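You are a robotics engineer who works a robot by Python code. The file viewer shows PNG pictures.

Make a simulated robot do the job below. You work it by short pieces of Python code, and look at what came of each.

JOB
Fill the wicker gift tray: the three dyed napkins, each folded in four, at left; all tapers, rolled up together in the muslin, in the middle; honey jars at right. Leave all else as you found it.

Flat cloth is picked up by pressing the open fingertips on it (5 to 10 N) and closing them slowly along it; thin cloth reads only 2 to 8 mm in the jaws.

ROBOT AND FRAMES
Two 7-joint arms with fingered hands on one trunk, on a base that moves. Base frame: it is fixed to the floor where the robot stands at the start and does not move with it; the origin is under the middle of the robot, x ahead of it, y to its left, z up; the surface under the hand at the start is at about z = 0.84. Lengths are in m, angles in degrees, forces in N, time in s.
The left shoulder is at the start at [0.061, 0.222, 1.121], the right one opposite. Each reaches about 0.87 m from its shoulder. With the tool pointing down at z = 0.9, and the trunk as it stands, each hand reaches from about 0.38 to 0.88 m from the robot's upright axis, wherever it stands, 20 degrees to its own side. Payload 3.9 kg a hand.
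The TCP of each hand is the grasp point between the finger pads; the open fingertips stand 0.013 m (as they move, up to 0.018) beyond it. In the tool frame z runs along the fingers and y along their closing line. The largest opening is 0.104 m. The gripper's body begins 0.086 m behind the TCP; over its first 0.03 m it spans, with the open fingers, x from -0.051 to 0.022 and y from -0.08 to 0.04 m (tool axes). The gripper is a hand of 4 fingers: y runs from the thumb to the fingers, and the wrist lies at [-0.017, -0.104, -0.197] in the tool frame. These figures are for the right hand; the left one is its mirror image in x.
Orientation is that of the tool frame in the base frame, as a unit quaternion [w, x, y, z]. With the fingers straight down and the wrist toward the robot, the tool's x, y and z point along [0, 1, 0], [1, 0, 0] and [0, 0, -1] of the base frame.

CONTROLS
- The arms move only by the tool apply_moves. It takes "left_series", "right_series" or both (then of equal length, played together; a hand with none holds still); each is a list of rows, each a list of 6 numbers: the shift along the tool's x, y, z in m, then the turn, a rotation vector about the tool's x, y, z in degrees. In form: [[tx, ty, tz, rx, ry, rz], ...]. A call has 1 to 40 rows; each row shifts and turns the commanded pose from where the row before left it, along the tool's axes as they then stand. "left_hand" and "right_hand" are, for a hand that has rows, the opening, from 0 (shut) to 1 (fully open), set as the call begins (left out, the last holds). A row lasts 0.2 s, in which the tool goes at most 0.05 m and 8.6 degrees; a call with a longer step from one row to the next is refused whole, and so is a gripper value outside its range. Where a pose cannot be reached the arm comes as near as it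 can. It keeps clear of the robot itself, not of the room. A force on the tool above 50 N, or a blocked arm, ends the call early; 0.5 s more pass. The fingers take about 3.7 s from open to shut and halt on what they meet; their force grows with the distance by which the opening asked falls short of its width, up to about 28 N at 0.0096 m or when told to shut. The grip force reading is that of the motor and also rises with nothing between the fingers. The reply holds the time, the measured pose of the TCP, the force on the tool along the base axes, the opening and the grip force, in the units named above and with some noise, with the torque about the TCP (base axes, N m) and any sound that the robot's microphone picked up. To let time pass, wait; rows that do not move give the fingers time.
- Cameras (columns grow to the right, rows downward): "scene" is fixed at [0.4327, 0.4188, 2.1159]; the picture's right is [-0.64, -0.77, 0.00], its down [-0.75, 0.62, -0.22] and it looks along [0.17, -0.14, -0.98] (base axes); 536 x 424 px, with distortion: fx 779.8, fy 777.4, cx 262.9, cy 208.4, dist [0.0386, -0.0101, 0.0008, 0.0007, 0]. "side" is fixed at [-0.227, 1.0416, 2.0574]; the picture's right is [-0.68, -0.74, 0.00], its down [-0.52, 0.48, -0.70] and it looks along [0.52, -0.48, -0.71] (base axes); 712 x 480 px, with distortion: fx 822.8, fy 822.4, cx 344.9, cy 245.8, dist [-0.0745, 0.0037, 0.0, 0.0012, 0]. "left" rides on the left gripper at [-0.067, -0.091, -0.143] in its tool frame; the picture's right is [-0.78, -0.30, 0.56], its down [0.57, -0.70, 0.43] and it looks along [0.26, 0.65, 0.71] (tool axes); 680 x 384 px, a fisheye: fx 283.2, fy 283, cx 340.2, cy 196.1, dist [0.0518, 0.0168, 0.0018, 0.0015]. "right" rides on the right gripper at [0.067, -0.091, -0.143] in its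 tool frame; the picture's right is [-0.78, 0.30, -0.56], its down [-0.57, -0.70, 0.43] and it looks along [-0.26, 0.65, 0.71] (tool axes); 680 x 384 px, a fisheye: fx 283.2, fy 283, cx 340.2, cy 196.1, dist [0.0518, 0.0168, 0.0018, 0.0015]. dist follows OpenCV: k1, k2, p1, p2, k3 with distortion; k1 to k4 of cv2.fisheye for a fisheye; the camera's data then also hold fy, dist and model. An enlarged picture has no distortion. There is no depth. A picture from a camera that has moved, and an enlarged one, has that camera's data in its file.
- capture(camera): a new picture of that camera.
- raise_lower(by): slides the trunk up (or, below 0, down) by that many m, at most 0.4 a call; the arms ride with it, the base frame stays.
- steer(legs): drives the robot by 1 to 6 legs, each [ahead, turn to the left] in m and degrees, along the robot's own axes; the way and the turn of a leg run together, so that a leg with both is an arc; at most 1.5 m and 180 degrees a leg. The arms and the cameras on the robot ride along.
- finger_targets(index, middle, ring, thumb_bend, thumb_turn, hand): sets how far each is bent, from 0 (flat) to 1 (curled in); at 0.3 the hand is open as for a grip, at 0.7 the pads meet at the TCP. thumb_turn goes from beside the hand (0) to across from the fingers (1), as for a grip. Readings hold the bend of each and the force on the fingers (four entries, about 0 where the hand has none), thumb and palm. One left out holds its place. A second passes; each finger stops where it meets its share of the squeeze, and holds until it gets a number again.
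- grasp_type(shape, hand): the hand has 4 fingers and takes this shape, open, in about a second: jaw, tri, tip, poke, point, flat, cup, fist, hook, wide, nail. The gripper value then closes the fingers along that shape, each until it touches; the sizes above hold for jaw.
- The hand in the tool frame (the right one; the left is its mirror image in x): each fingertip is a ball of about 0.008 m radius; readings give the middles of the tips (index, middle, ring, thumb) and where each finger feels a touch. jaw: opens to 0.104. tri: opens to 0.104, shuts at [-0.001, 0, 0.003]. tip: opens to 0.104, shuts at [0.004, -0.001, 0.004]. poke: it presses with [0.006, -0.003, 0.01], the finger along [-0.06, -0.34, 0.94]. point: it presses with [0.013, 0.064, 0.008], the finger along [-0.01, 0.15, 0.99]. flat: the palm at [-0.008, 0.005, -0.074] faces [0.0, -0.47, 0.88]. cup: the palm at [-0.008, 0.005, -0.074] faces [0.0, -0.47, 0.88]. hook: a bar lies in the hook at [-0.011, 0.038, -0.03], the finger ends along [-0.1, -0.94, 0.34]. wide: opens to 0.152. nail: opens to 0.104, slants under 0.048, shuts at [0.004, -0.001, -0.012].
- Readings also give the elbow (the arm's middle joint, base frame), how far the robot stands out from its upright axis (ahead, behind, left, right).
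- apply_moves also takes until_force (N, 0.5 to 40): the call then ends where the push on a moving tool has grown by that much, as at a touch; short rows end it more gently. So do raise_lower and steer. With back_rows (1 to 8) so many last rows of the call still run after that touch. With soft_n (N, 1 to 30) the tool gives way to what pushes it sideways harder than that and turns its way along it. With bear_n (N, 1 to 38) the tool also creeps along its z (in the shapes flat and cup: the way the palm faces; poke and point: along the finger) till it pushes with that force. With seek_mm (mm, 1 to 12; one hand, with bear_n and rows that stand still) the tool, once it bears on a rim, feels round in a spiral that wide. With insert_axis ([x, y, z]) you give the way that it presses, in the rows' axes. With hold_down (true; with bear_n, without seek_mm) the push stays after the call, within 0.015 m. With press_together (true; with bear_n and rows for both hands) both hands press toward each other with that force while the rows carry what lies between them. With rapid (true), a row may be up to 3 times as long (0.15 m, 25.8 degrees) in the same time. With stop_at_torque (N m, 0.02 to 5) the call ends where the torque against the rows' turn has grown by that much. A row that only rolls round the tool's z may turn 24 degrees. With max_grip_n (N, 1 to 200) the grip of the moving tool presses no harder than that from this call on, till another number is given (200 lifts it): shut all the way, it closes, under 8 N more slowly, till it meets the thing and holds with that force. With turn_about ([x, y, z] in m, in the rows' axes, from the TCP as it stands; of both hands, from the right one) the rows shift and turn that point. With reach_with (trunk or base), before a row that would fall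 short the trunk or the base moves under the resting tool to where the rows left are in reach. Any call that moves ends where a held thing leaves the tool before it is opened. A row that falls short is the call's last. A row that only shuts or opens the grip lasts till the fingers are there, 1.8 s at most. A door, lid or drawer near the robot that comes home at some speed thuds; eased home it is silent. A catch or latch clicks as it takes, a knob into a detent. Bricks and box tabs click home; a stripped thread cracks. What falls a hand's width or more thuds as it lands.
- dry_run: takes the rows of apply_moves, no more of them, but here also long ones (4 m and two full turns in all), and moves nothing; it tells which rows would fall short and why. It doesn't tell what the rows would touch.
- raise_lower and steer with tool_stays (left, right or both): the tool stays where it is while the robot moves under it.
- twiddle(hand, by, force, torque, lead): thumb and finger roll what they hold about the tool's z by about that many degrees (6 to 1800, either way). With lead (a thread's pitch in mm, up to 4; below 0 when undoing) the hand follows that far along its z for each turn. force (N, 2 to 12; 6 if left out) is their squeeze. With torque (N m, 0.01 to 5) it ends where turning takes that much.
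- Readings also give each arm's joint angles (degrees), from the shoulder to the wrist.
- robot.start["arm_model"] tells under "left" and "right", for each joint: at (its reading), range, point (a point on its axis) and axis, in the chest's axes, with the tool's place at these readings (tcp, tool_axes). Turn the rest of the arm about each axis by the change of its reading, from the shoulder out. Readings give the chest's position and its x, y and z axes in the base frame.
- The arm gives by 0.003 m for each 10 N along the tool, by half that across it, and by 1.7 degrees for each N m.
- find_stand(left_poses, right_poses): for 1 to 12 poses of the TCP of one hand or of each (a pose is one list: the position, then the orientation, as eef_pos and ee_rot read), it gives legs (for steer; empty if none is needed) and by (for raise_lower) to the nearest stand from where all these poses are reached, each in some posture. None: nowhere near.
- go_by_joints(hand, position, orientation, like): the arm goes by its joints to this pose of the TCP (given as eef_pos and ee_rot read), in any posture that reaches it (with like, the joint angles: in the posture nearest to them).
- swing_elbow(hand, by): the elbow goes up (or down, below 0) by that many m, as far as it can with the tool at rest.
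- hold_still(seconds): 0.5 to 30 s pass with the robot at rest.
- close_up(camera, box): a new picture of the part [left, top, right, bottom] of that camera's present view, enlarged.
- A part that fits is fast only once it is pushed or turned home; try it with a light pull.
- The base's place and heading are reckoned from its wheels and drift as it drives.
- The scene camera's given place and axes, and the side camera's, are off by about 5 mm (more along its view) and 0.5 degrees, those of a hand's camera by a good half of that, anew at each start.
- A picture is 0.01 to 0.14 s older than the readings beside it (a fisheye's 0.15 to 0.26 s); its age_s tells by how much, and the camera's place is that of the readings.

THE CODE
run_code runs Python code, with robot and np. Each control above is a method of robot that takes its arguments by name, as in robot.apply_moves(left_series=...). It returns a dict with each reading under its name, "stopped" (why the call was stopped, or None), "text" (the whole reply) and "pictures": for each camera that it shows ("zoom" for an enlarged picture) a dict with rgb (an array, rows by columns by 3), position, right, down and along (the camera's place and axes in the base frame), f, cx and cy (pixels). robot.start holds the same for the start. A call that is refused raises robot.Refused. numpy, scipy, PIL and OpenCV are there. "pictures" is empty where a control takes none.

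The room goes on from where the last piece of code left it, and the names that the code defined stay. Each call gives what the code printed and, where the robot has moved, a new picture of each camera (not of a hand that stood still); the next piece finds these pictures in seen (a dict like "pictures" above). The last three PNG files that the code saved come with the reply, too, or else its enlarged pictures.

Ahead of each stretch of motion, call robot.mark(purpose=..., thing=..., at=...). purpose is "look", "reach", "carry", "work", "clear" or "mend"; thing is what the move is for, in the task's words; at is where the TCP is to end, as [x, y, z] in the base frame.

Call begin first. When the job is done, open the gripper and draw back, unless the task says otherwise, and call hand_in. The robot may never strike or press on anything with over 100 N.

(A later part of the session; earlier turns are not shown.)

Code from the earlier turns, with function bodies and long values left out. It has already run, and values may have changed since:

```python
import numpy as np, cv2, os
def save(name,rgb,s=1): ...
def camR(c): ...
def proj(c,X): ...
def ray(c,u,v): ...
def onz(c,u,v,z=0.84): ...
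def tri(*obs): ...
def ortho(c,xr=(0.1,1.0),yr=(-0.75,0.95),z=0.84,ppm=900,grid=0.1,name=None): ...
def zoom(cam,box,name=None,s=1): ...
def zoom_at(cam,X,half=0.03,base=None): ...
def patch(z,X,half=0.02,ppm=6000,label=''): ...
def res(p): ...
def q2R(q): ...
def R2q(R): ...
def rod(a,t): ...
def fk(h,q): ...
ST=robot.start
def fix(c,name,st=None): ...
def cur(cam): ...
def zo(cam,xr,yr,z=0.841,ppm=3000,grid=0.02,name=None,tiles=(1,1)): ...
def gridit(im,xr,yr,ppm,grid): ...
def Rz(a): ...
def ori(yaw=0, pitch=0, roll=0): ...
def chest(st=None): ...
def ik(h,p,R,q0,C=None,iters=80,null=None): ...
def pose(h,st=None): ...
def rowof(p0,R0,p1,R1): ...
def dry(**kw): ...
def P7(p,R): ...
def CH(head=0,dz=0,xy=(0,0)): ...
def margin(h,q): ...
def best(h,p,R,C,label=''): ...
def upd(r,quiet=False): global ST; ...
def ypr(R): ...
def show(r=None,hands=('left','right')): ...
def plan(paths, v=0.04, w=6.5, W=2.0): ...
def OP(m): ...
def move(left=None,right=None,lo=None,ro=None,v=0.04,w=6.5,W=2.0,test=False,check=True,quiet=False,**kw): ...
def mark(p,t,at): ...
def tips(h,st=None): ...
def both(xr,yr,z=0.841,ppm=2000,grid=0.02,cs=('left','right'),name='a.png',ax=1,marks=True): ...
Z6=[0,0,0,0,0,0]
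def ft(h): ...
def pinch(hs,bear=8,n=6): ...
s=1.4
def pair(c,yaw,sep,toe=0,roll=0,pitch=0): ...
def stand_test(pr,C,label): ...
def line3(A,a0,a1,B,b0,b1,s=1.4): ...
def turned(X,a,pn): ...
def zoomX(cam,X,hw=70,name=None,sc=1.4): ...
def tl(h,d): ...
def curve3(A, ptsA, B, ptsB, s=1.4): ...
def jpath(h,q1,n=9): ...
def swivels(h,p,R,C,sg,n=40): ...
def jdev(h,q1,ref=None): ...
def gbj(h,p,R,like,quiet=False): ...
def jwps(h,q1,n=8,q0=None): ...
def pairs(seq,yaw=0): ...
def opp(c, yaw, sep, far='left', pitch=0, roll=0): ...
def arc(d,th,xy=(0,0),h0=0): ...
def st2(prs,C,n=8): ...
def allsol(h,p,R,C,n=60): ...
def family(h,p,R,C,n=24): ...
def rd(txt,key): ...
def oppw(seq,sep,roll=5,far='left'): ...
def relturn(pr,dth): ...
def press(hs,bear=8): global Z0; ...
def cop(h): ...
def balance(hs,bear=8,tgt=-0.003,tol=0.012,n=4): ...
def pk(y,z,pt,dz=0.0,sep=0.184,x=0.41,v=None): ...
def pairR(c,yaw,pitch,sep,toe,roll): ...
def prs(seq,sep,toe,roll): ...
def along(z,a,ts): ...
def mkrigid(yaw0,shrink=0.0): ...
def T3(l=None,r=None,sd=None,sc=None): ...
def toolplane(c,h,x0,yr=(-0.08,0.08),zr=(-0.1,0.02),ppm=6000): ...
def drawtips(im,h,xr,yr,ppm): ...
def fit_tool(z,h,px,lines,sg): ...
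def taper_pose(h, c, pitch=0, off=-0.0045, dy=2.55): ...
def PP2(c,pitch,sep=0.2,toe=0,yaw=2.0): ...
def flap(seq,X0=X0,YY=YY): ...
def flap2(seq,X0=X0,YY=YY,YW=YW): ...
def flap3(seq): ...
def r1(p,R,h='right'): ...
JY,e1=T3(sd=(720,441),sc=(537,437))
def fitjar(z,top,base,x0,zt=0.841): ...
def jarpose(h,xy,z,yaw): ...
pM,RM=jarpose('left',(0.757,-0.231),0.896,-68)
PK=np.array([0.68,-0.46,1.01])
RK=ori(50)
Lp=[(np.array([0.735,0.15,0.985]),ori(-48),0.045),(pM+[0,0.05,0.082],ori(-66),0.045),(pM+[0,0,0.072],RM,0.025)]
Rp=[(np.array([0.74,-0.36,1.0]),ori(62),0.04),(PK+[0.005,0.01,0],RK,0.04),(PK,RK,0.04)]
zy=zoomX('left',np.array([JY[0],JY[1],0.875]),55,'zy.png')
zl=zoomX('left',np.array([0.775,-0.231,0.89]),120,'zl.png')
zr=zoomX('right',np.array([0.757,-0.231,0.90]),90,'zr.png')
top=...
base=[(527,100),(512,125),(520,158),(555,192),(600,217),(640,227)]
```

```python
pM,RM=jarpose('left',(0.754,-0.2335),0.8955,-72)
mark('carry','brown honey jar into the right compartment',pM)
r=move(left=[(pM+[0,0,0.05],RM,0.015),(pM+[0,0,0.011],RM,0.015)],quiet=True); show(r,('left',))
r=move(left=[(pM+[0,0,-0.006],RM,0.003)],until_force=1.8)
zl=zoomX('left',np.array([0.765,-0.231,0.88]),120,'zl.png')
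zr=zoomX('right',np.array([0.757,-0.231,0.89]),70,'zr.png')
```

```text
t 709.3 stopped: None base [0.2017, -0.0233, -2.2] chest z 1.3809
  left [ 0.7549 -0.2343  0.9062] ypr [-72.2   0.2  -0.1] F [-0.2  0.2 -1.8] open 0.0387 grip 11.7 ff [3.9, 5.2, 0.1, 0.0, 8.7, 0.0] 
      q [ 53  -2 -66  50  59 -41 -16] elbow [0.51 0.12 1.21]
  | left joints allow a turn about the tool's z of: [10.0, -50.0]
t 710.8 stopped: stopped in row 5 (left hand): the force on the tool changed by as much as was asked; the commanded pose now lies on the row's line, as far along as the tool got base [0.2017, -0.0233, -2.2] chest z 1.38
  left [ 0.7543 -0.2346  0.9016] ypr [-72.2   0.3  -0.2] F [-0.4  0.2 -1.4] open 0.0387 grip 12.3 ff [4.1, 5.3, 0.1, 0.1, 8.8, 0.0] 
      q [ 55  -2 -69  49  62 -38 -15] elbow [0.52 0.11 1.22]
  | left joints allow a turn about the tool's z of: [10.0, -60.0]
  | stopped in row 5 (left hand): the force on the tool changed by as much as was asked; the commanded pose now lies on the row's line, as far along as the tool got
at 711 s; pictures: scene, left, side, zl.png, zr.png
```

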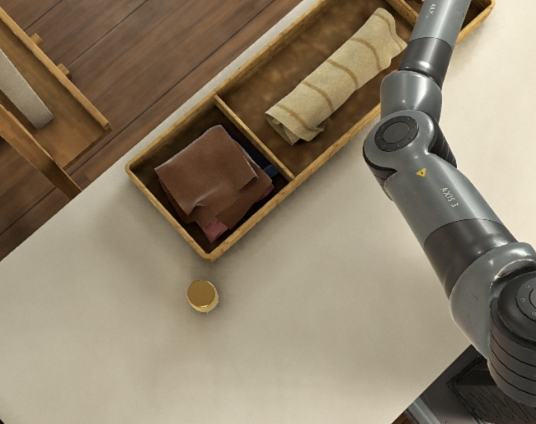

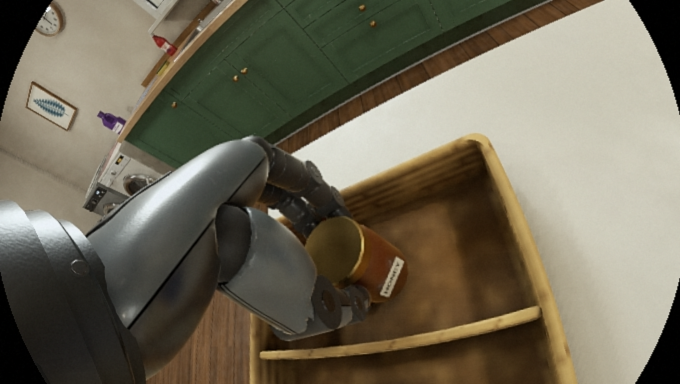

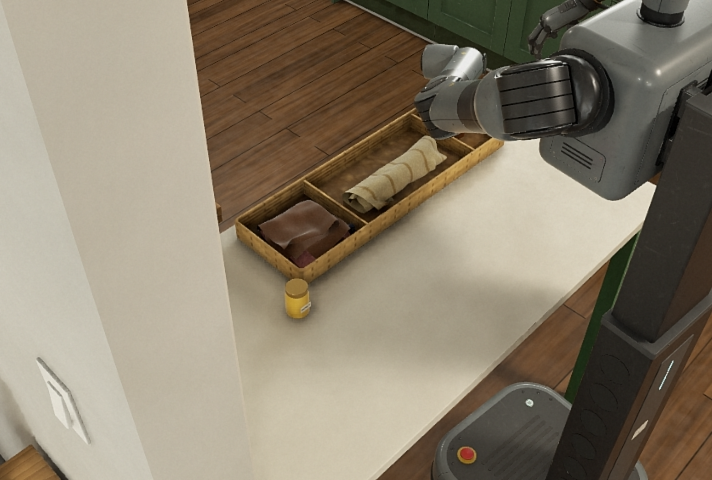

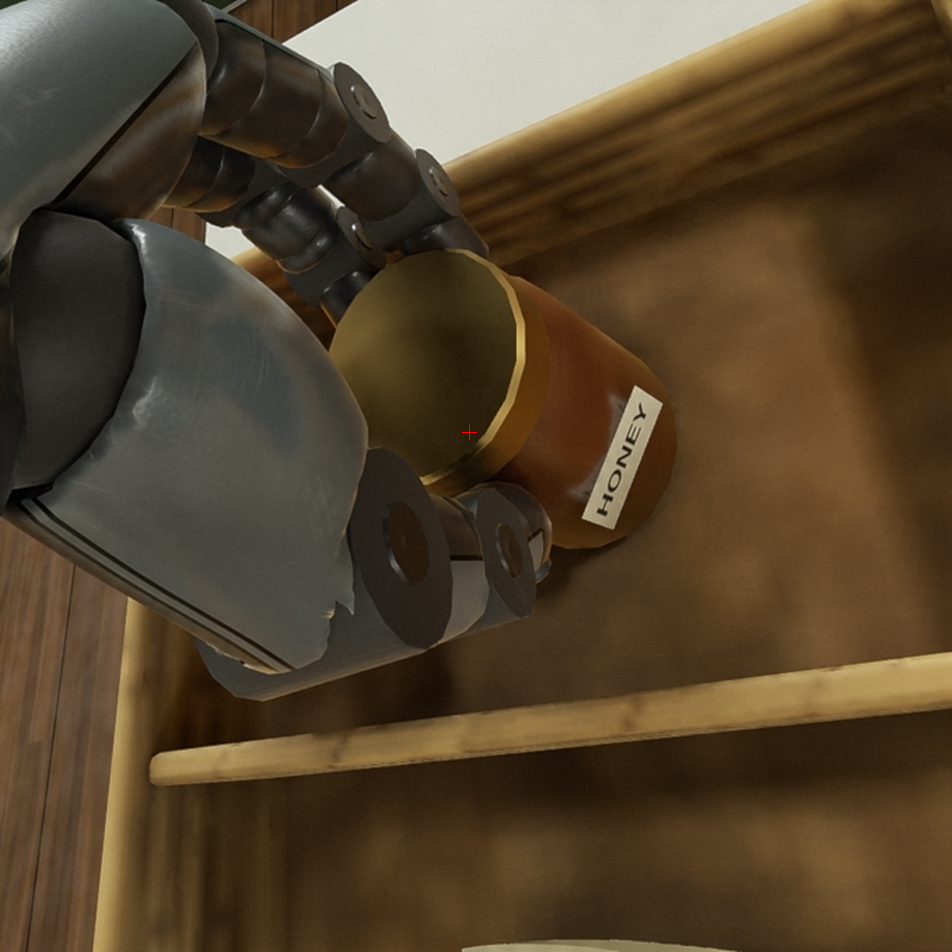

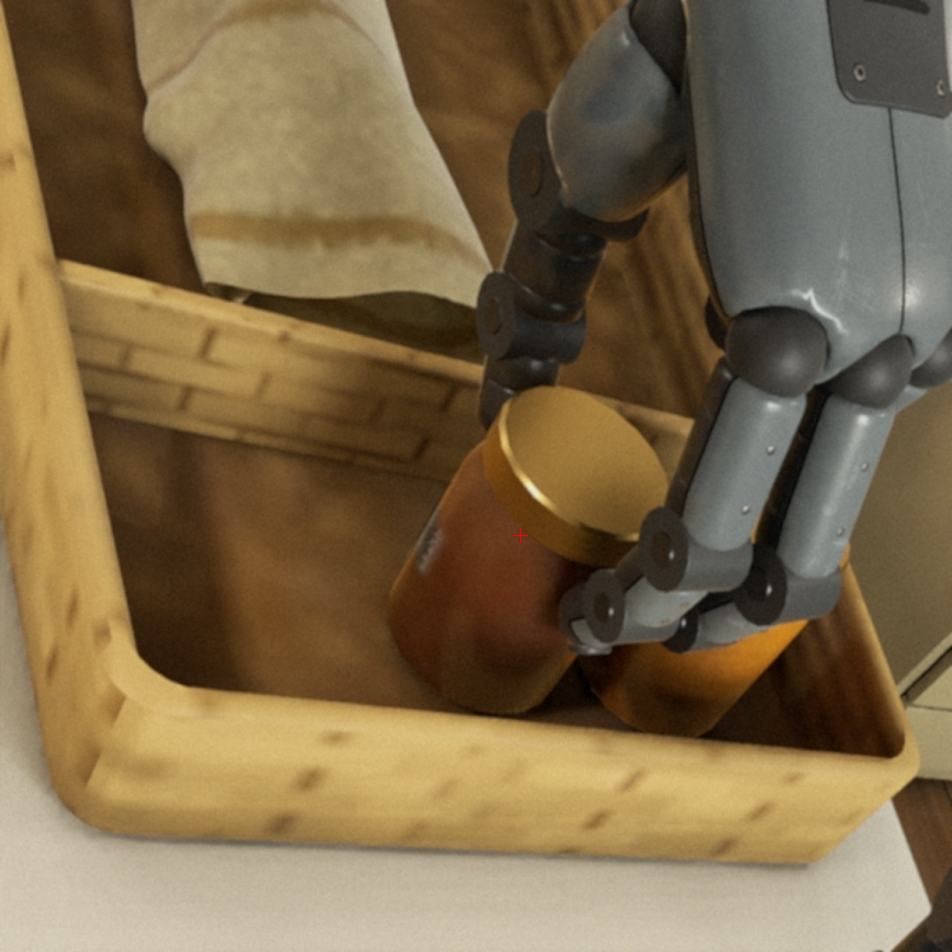

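```python
top=[(545,386),(580,390),(620,415),(655,455),(667,490),(640,538),(600,540),(560,520),(520,485),(497,440),(497,412),(515,392)]
base=[(388,610),(398,650),(430,690),(475,712),(520,713)]
print(fitjar(zr,top,base,(0.757,-0.234),zt=0.8475))
print(fitjar(zr,top,base,(0.757,-0.234),zt=0.852))
top=[(440,249),(478,252),(510,280),(526,325),(523,370),(505,420),(470,462),(430,482),(330,350),(345,310),(375,275),(405,256)]
base=[(665,395),(678,440),(672,480),(650,520),(615,543),(575,549)]
print(fitjar(zl,top,base,(0.757,-0.234),zt=0.8475))
print(fitjar(zl,top,base,(0.757,-0.234),zt=0.852))
print(ST['left_contact_torque'] if 'left_contact_torque' in ST else [k for k in ST if 'left' in k])
```

```text
(array([ 0.7616, -0.2303,  0.0683,  0.0222,  0.0221]), np.float64(1.16))
(array([ 0.7588, -0.2342,  0.0673,  0.0219,  0.0218]), np.float64(1.15))
(array([ 0.7532, -0.2329,  0.0681,  0.0219,  0.0224]), np.float64(0.52))
(array([ 0.7511, -0.2314,  0.0666,  0.0214,  0.0219]), np.float64(0.51))
['left_eef_pos', 'left_ee_rot', 'left_contact_force', 'left_torque', 'left_opening', 'left_finger_force', 'left_shape', 'left_bend', 'left_finger forces', 'left_fingertips', 'left_touch', 'left_joint angles', 'left_elbow', "left joints allow a turn about the tool's z of", 'trunk travel left (down, up)', 'stopped in row 5 (left hand)']
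at 711 s; pictures: none, as the robot has not moved
```

```python
pl,Rl=pose('left')
mark('clear','brown honey jar',pl+[0,0,0.07])
r=upd(robot.apply_moves(left_series=[[0,0,0.001,0,0,0],Z6,Z6,Z6],left_hand=OP(0.055)),True); show(r,('left',))
assert r['left_opening']>0.051
zl=zoomX('left',np.array([0.765,-0.231,0.88]),120,'zl.png')
zr=zoomX('right',np.array([0.757,-0.231,0.89]),70,'zr.png')
JY2=np.array([0.5897,0.4045])
for yaw in (-40,-25):
    gY,RY=jarpose('left',JY2,0.889,yaw)
    Lp=[(pl+[0,0,0.035],Rl,0.015),(pl+[-0.01,0.03,0.075],Rl,0.03),(np.array([0.64,0.2,0.98]),ori((yaw-72)/2),0.048),(gY+[0,0,0.06],RY,0.04),(gY,RY,0.015)]
    print(move(left=Lp,test=True))
```

```text
t 712.0 stopped: None base [0.2016, -0.0233, -2.2] chest z 1.3801
  left [ 0.7541 -0.2351  0.9004] ypr [-72.2   0.3  -0.2] F [-0.3  0.2 -0.4] open 0.054 grip 0.0 ff [0.0, 0.0, 0.1, 0.1, 0.0, 0.0] 
      q [ 55  -2 -69  48  63 -38 -16] elbow [0.52 0.11 1.22]
  | left joints allow a turn about the tool's z of: [10.0, -60.0]
25 rows; every row is in reach
True
25 rows; every row is in reach
True
at 712 s; pictures: scene, left, side, zl.png, zr.png
```

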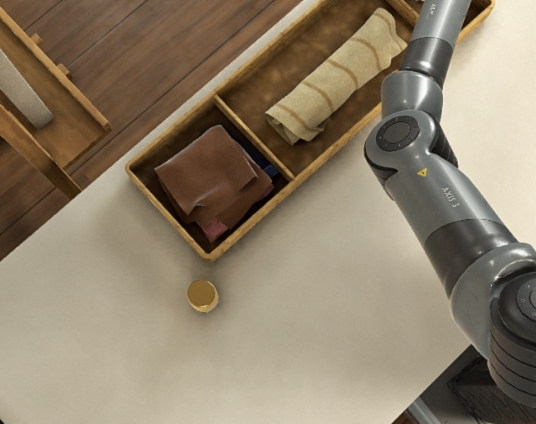

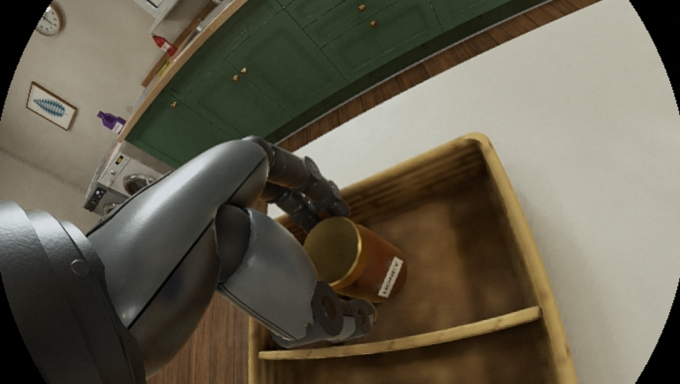

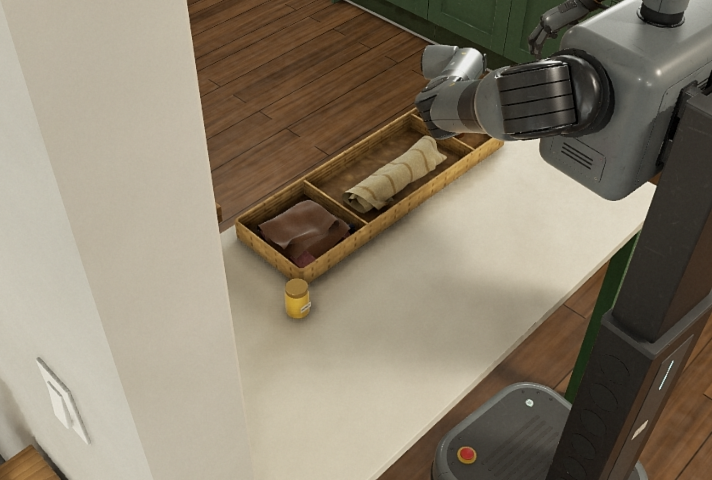

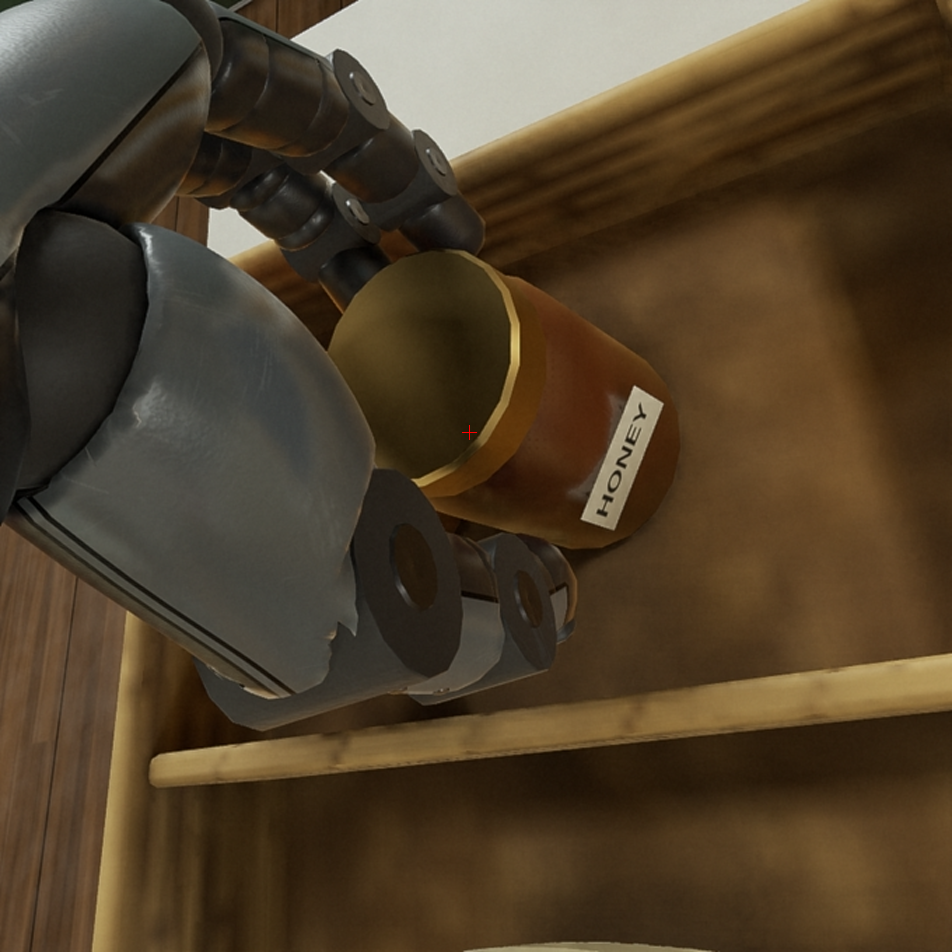

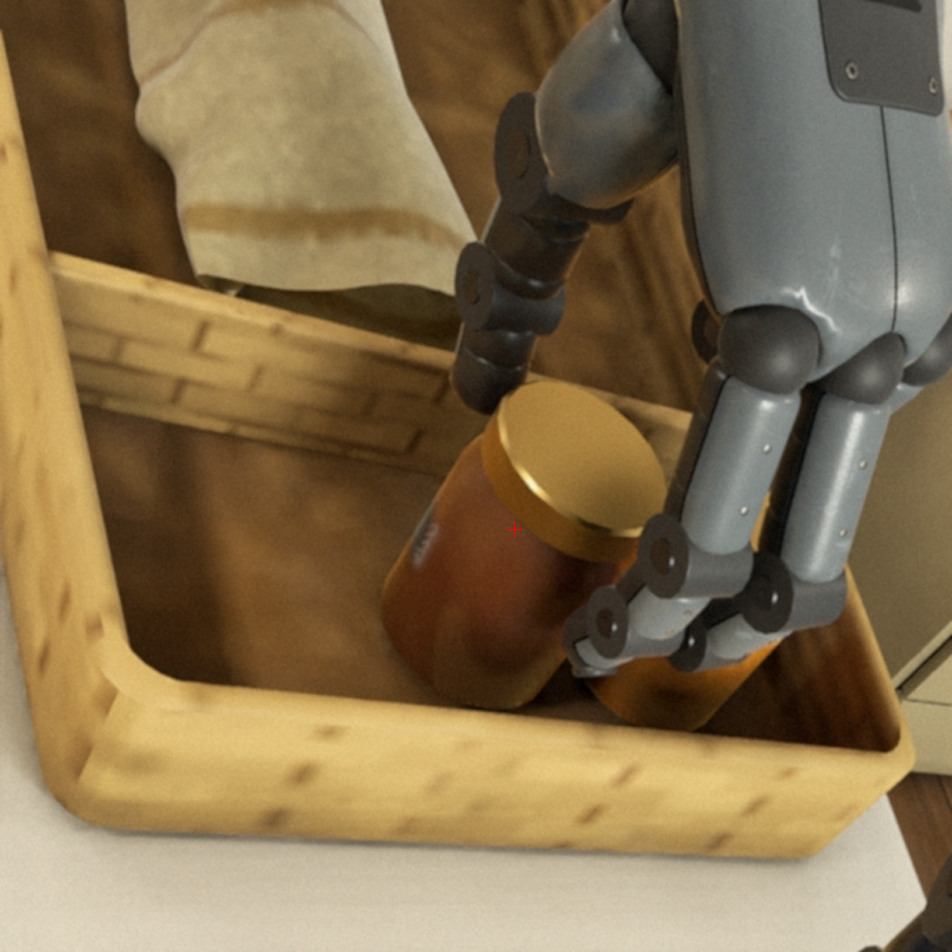

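```python
zc=zoomX('scene',np.array([0.61,0.385,0.89]),45,'zc.png')
zs=zoomX('side',np.array([0.61,0.385,0.89]),45,'zs.png')
```

```text
at 712 s; pictures: zc.png, zs.png
```

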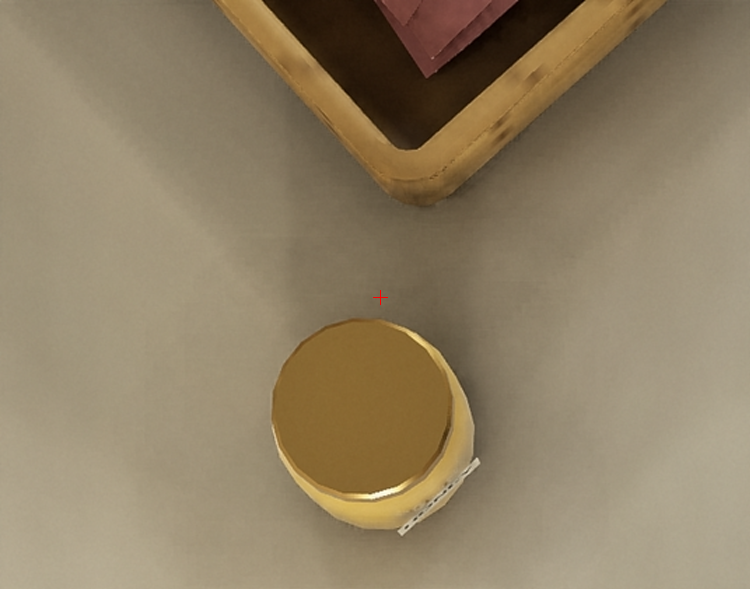

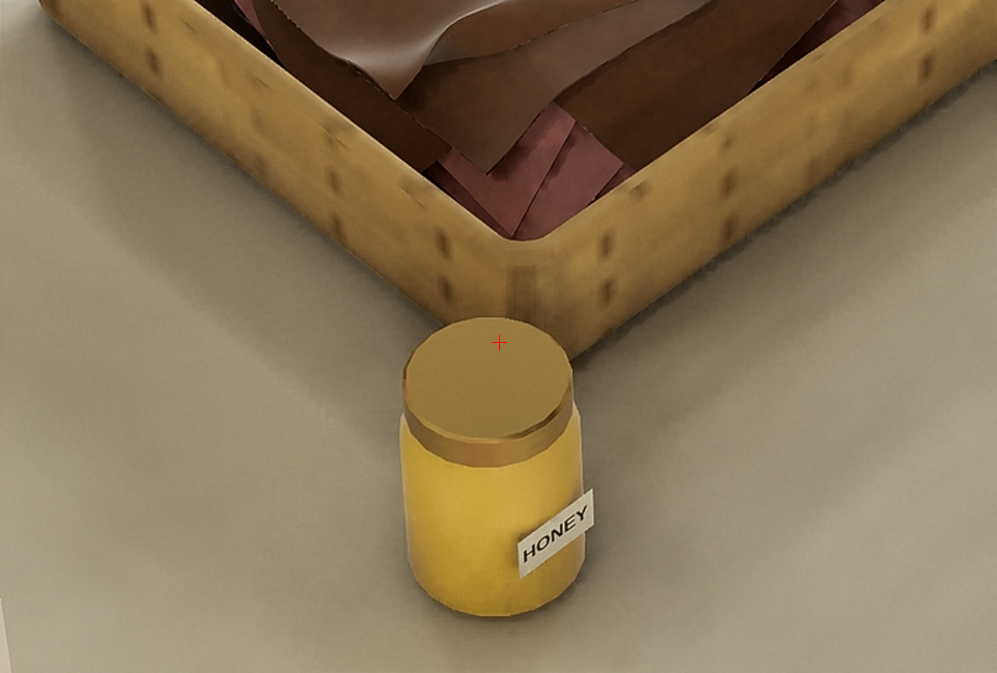

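```python
print(onz(zc,415/s,181/s,0.889),onz(zc,363/s,409/s,0.907))
pl,Rl=pose('left')
gY,RY=jarpose('left',JY2,0.889,-12)
Lp=[(pl+[0,0,0.035],Rl,0.015),(pl+[-0.005,0.02,0.075],Rl,0.03),(np.array([0.64,0.2,0.985]),ori(-36),0.048),(gY+[0,-0.01,0.08],RY,0.045),(gY+[0,0,0.052],RY,0.02)]
assert move(left=Lp+[(gY,RY,0.015)],test=True)
mark('reach','yellow honey jar',gY)
r=move(left=Lp,lo=0.058,check=False)
zl=zoomX('left',np.array([JY2[0],JY2[1],0.895]),70,'zl.png')
zr=zoomX('right',np.array([0.757,-0.231,0.89]),70,'zr.png')
```

```text
[0.6267 0.3606 0.889 ] [0.5895 0.4053 0.907 ]
25 rows; every row is in reach
t 716.8 stopped: None base [0.2016, -0.0233, -2.2] chest z 1.3813
  left [0.5891 0.4045 0.9396] ypr [-12.1  -0.3  -0.2] F [-0.2  0.1 -0.5] open 0.057 grip 0.0 ff [0.1, 0.0, 0.0, 0.0, 0.0, 0.0] 
      q [-40  83 -13 115  25 -13  45] elbow [0.22 0.48 1.35]
  | left joints allow a turn about the tool's z of: [20.0, -250.0]
at 717 s; pictures: scene, left, side, zl.png, zr.png
```

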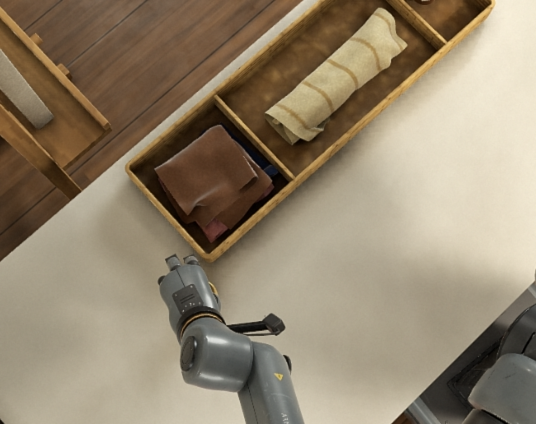

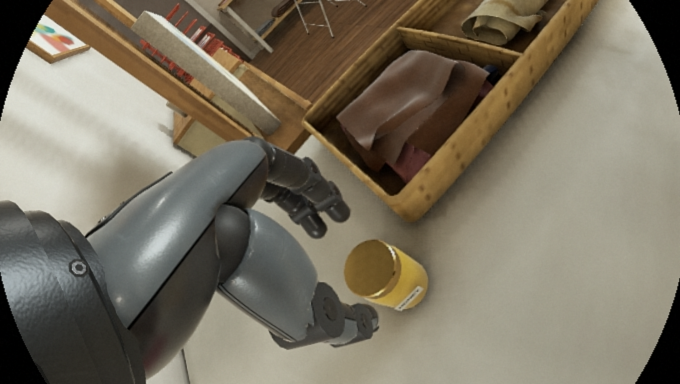

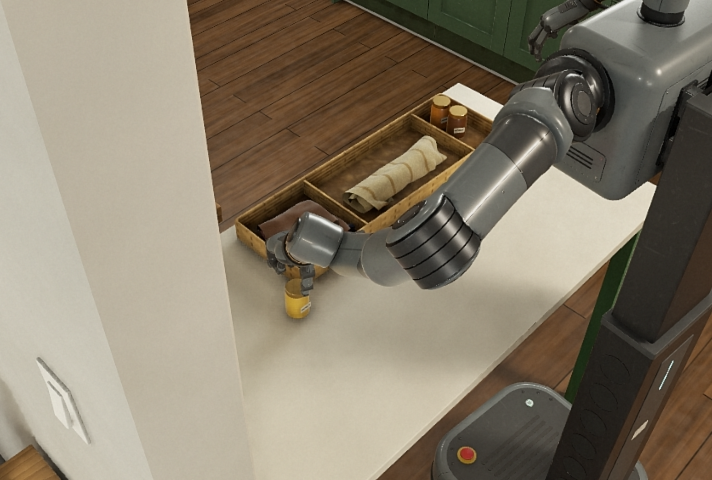

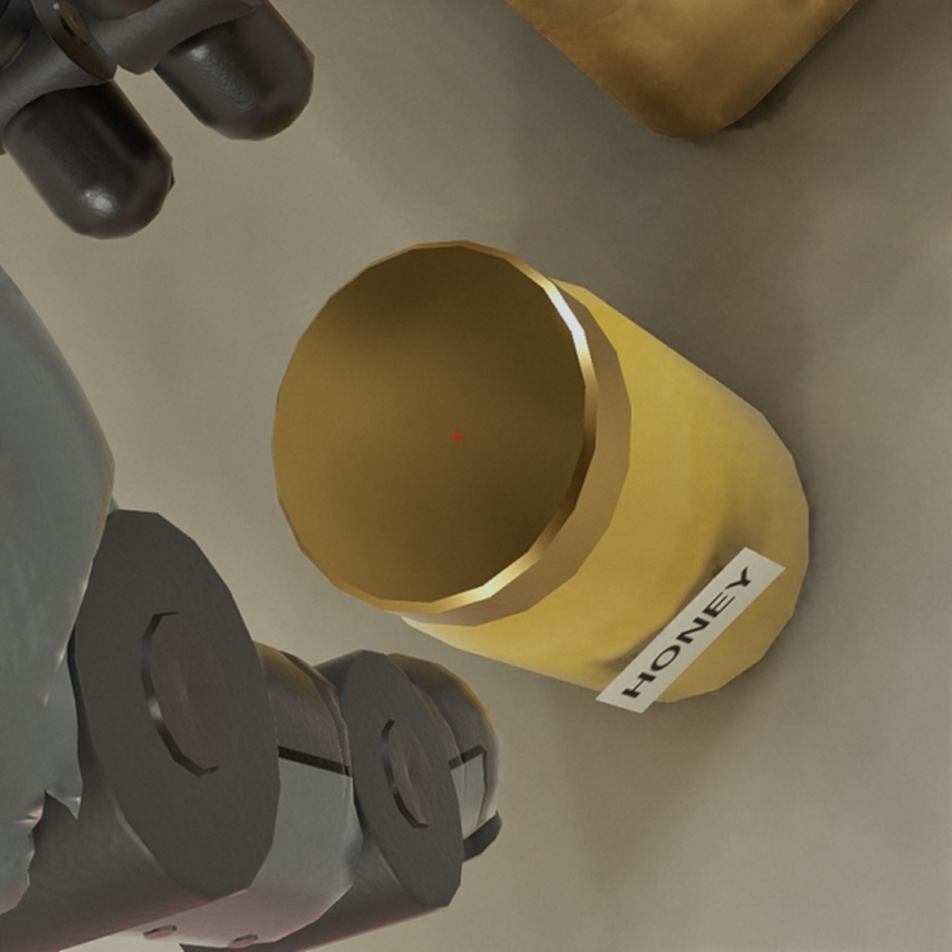

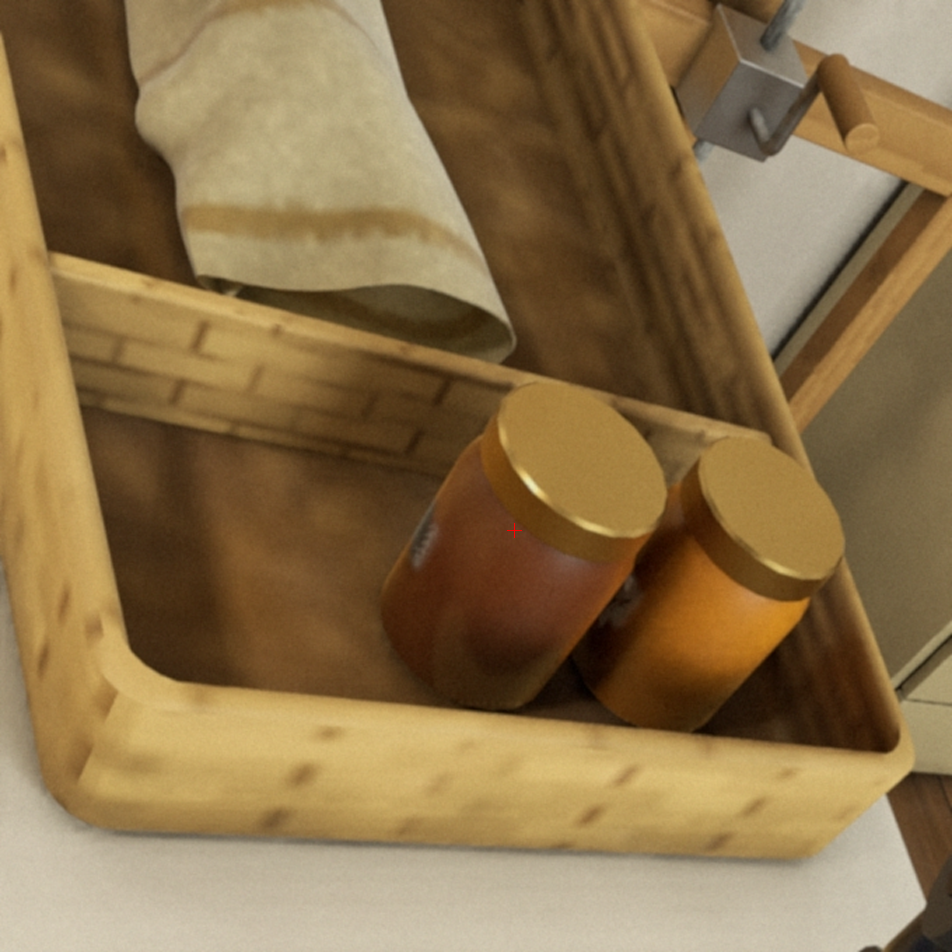

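```python
top=[(465,240),(510,252),(552,280),(583,330),(597,390),(594,450),(575,510),(540,560),(493,597),(440,612),(385,610),(335,588),(295,545),(275,485),(274,425),(290,365),(318,312),(365,268),(415,246)]
base=[(795,460),(808,515),(808,570),(793,620),(760,660),(715,693)]
f=fitjar(zl,top,base,JY2); print(f)
print(fitjar(zl,top,base,JY2,zt=0.844))
```

```text
(array([0.5864, 0.4027, 0.0679, 0.0213, 0.0227]), np.float64(0.52))
(array([0.5852, 0.4022, 0.0671, 0.021 , 0.0225]), np.float64(0.52))
at 717 s; pictures: none, as the robot has not moved
```

```python
JY2=np.array([0.586,0.4026])
gY,RY=jarpose('left',JY2,0.890,-12)
mark('reach','yellow honey jar',gY)
r=move(left=[(gY+[0,0,0.038],RY,0.012),(gY,RY,0.012)],lo=0.065)
assert not r['stopped'] and np.linalg.norm(r['left_contact_force'])<2 and max(r['left_finger forces'])<0.6
r=upd(robot.apply_moves(left_series=[Z6]*3,left_hand=0.0,max_grip_n=12),True); show(r,('left',))
zl=zoomX('left',np.array([JY2[0],JY2[1],0.885]),90,'zl.png')
zs=zoomX('side',np.array([JY2[0],JY2[1],0.89]),45,'zs.png')
```

```text
t 718.5 stopped: None base [0.2017, -0.0233, -2.2] chest z 1.3813
  left [0.5876 0.4018 0.8897] ypr [-11.6   0.2  -0.1] F [-0.2  0.3 -0.5] open 0.0639 grip 0.0 ff [0.0, 0.0, 0.1, 0.0, 0.0, 0.0] 
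      q [-31  74 -22 108  23 -14  41] elbow [0.22 0.47 1.3 ]
  | left joints allow a turn about the tool's z of: [20.0, -240.0]
t 720.6 stopped: None base [0.2016, -0.0233, -2.2] chest z 1.3813
  left [0.5875 0.4022 0.8897] ypr [-11.6   0.2  -0. ] F [-0.4  0.5 -0.4] open 0.0387 grip 12.0 ff [3.9, 6.7, 0.1, 0.0, 10.6, 0.0] 
      q [-31  74 -22 108  23 -14  41] elbow [0.22 0.47 1.3 ]
  | left joints allow a turn about the tool's z of: [20.0, -240.0]
at 721 s; pictures: scene, left, side, zl.png, zs.png
```

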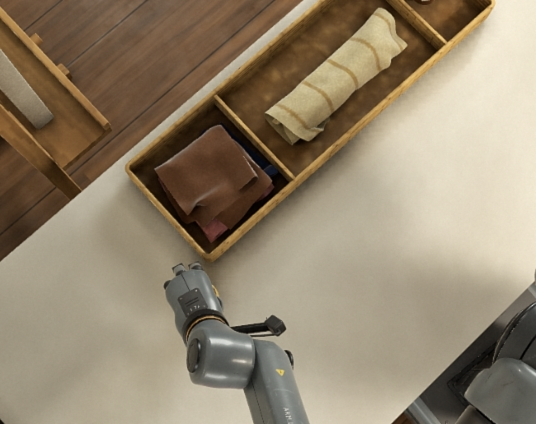

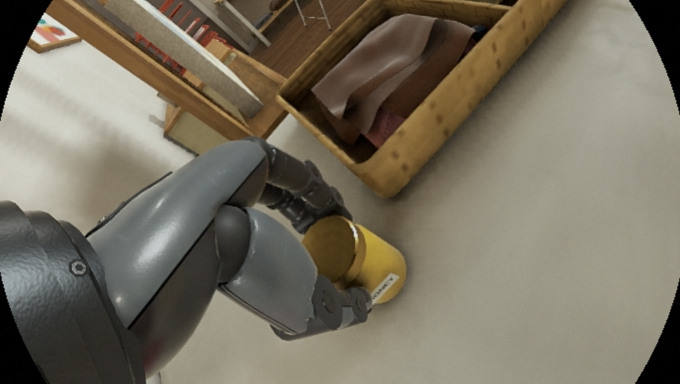

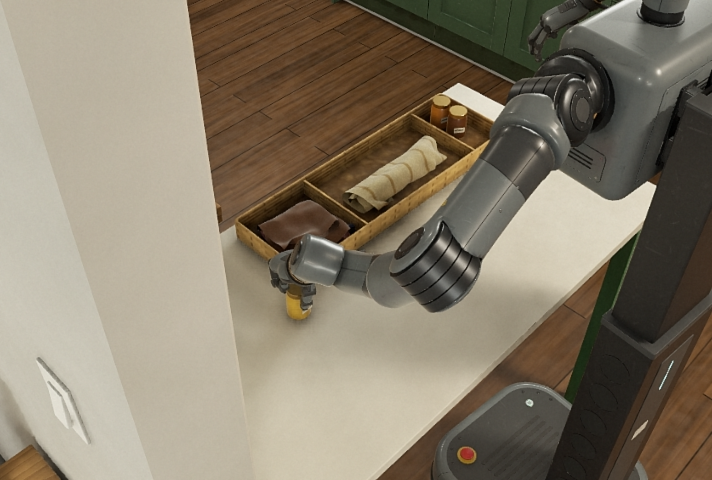

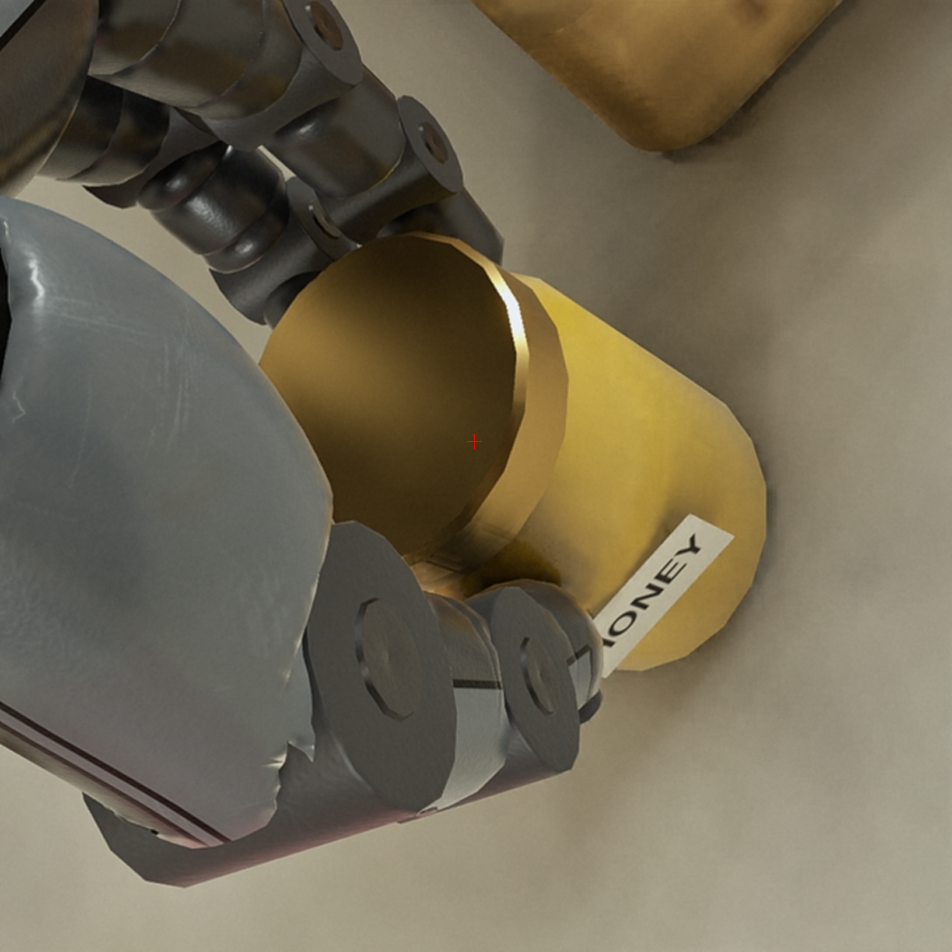

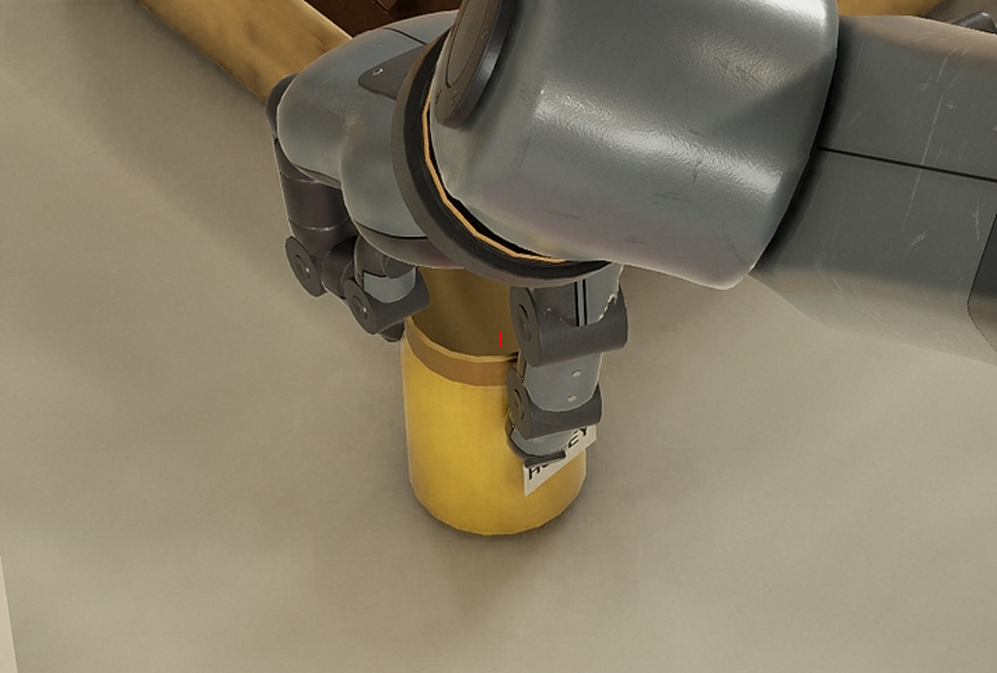

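```python
pl,Rl=pose('left')
pN,RN=jarpose('left',(0.6945,-0.236),0.900,-72)
Lp=[(pl+[0,0,0.03],Rl,0.015),(pl+[0,-0.015,0.08],ori(-14),0.03),(np.array([0.63,0.08,0.985]),ori(-44),0.045),(pN+[-0.005,0.04,0.078],ori(-70),0.045),(pN+[0,0,0.064],RN,0.02)]
assert move(left=Lp+[(pN+[0,0,-0.006],RN,0.015)],test=True)
mark('carry','yellow honey jar into the right compartment',pN)
r=move(left=Lp,check=False)
zl=zoomX('left',np.array([0.70,-0.235,0.89]),130,'zl.png')
zr=zoomX('right',np.array([0.72,-0.231,0.91]),80,'zr.png')
```

```text
26 rows; every row is in reach
t 725.4 stopped: None base [0.2016, -0.0233, -2.2] chest z 1.3812
  left [ 0.6943 -0.238   0.9626] ypr [-71.9  -0.    0.1] F [-0.1  0.3 -2. ] open 0.0384 grip 11.9 ff [4.0, 6.7, 0.1, 0.0, 10.1, 0.0] 
      q [ 49   9 -69  79  45 -50   5] elbow [0.51 0.17 1.2 ]
  | left joints allow a turn about the tool's z of: [50.0, -70.0]
at 725 s; pictures: scene, left, side, zl.png, zr.png
```

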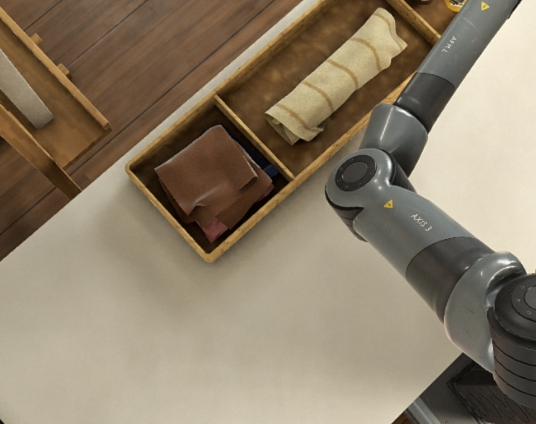

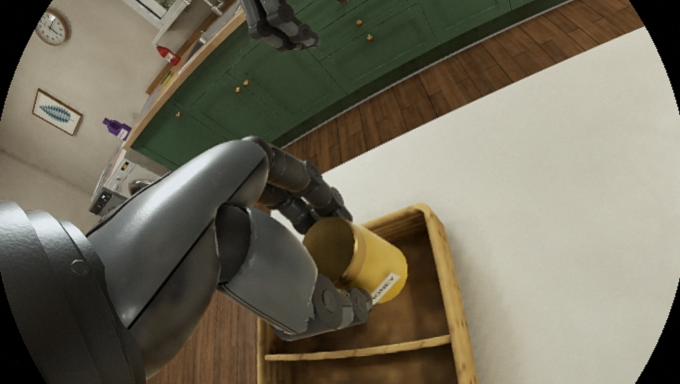

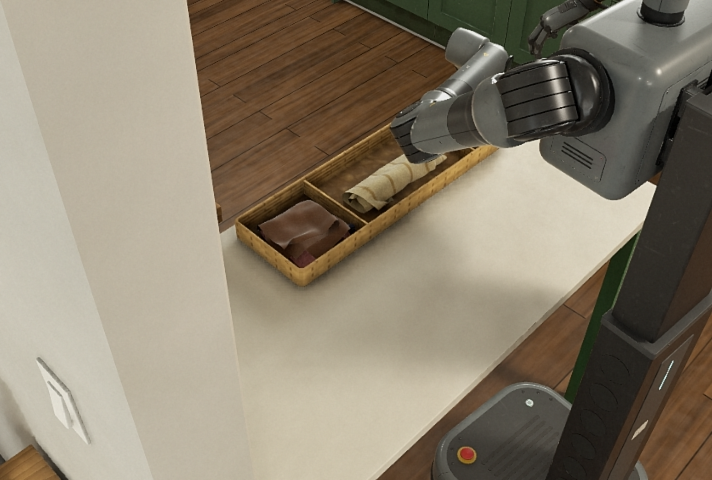

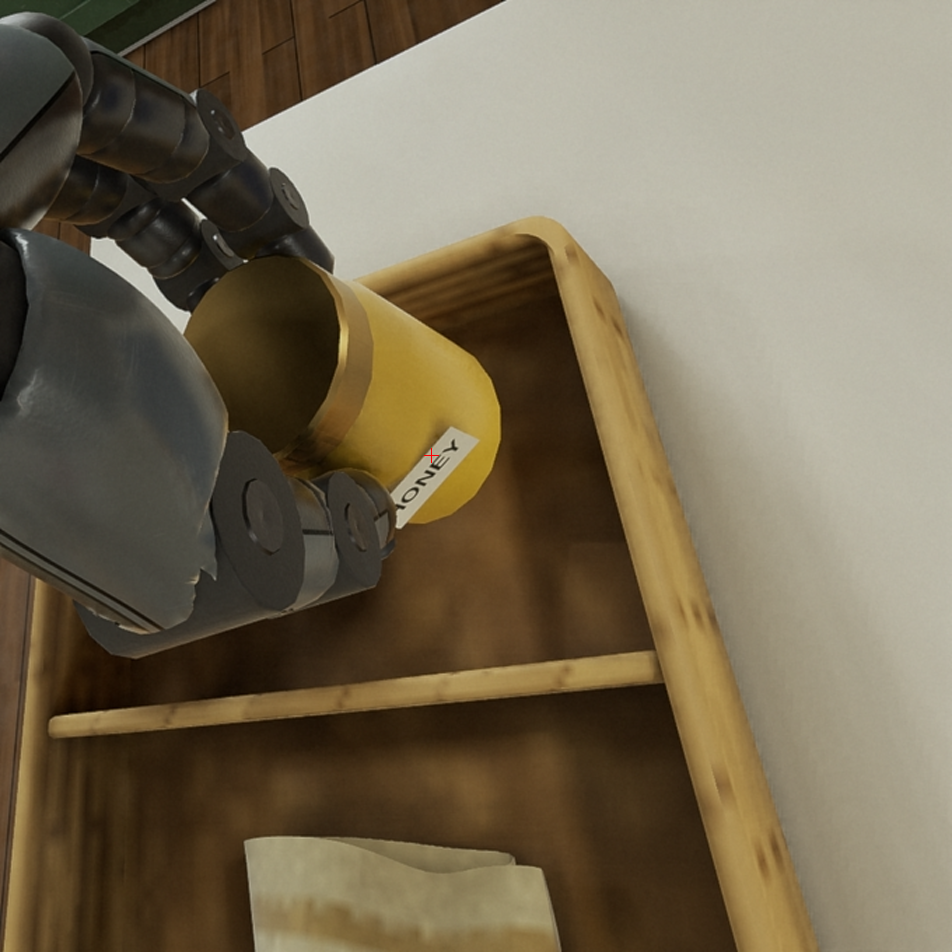

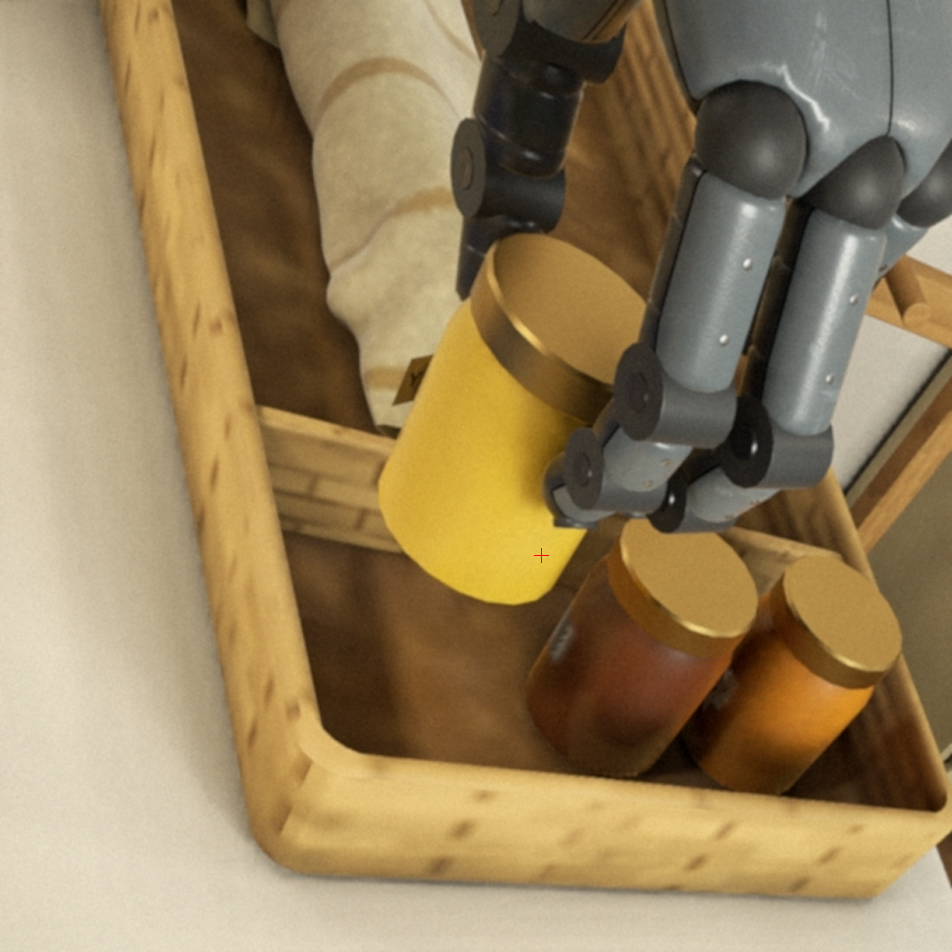

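```python
cl=[]
for nm,uv,z in [('near inner',(556,285),0.892),('near inner',(605,460),0.892),('near inner',(657,650),0.892),('divider',(500,667),0.892),('right inner',(450,262),0.892)]:
    q=onz(zl,uv[0]/s,uv[1]/s,z); cl.append(q); print(nm,np.round(q,4))
print('brown lid',np.round(onz(zr,690/s,578/s,0.914),4),'yellow lid',np.round(onz(zr,575/s,315/s,0.9626+0.018-0.004),4))
assert cl[1][0]<0.662
mark('carry','yellow honey jar into the right compartment',pN)
r=move(left=[(pN+[0,0,0.011],RN,0.014)],quiet=True); show(r,('left',))
r=move(left=[(pN+[0,0,-0.007],RN,0.003)],until_force=1.8)
zl=zoomX('left',np.array([0.70,-0.235,0.88]),130,'zl.png')
zr=zoomX('right',np.array([0.72,-0.231,0.89]),80,'zr.png')
```

```text
near inner [ 0.6558 -0.2729  0.892 ]
near inner [ 0.6537 -0.225   0.892 ]
near inner [ 0.6521 -0.1842  0.892 ]
divider [ 0.6884 -0.1832  0.892 ]
right inner [ 0.6852 -0.2897  0.892 ]
brown lid [ 0.7632 -0.23    0.914 ] yellow lid [ 0.7013 -0.2284  0.9766]
t 726.9 stopped: None base [0.2017, -0.0233, -2.2] chest z 1.3812
  left [ 0.6941 -0.2369  0.9106] ypr [-71.8   0.    0. ] F [-0.2  0.1 -1.9] open 0.0384 grip 11.8 ff [4.1, 6.5, 0.0, 0.0, 10.2, 0.0] 
      q [ 46   5 -71  70  44 -43   2] elbow [0.5  0.16 1.18]
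  | left joints allow a turn about the tool's z of: [40.0, -50.0]
t 728.8 stopped: stopped in row 7 (left hand): the force on the tool changed by as much as was asked; the commanded pose now lies on the row's line, as far along as the tool got base [0.2017, -0.0233, -2.2] chest z 1.3812
  left [ 0.6947 -0.2378  0.8995] ypr [-72.3  -0.    0.1] F [-0.5  0.  -1.7] open 0.0384 grip 12.9 ff [4.0, 6.9, 0.1, 0.0, 10.4, 0.1] 
      q [ 46   4 -72  67  46 -42   0] elbow [0.5  0.16 1.18]
  | left joints allow a turn about the tool's z of: [40.0, -50.0]
  | stopped in row 7 (left hand): the force on the tool changed by as much as was asked; the commanded pose now lies on the row's line, as far along as the tool got
at 729 s; pictures: scene, left, side, zl.png, zr.png
```

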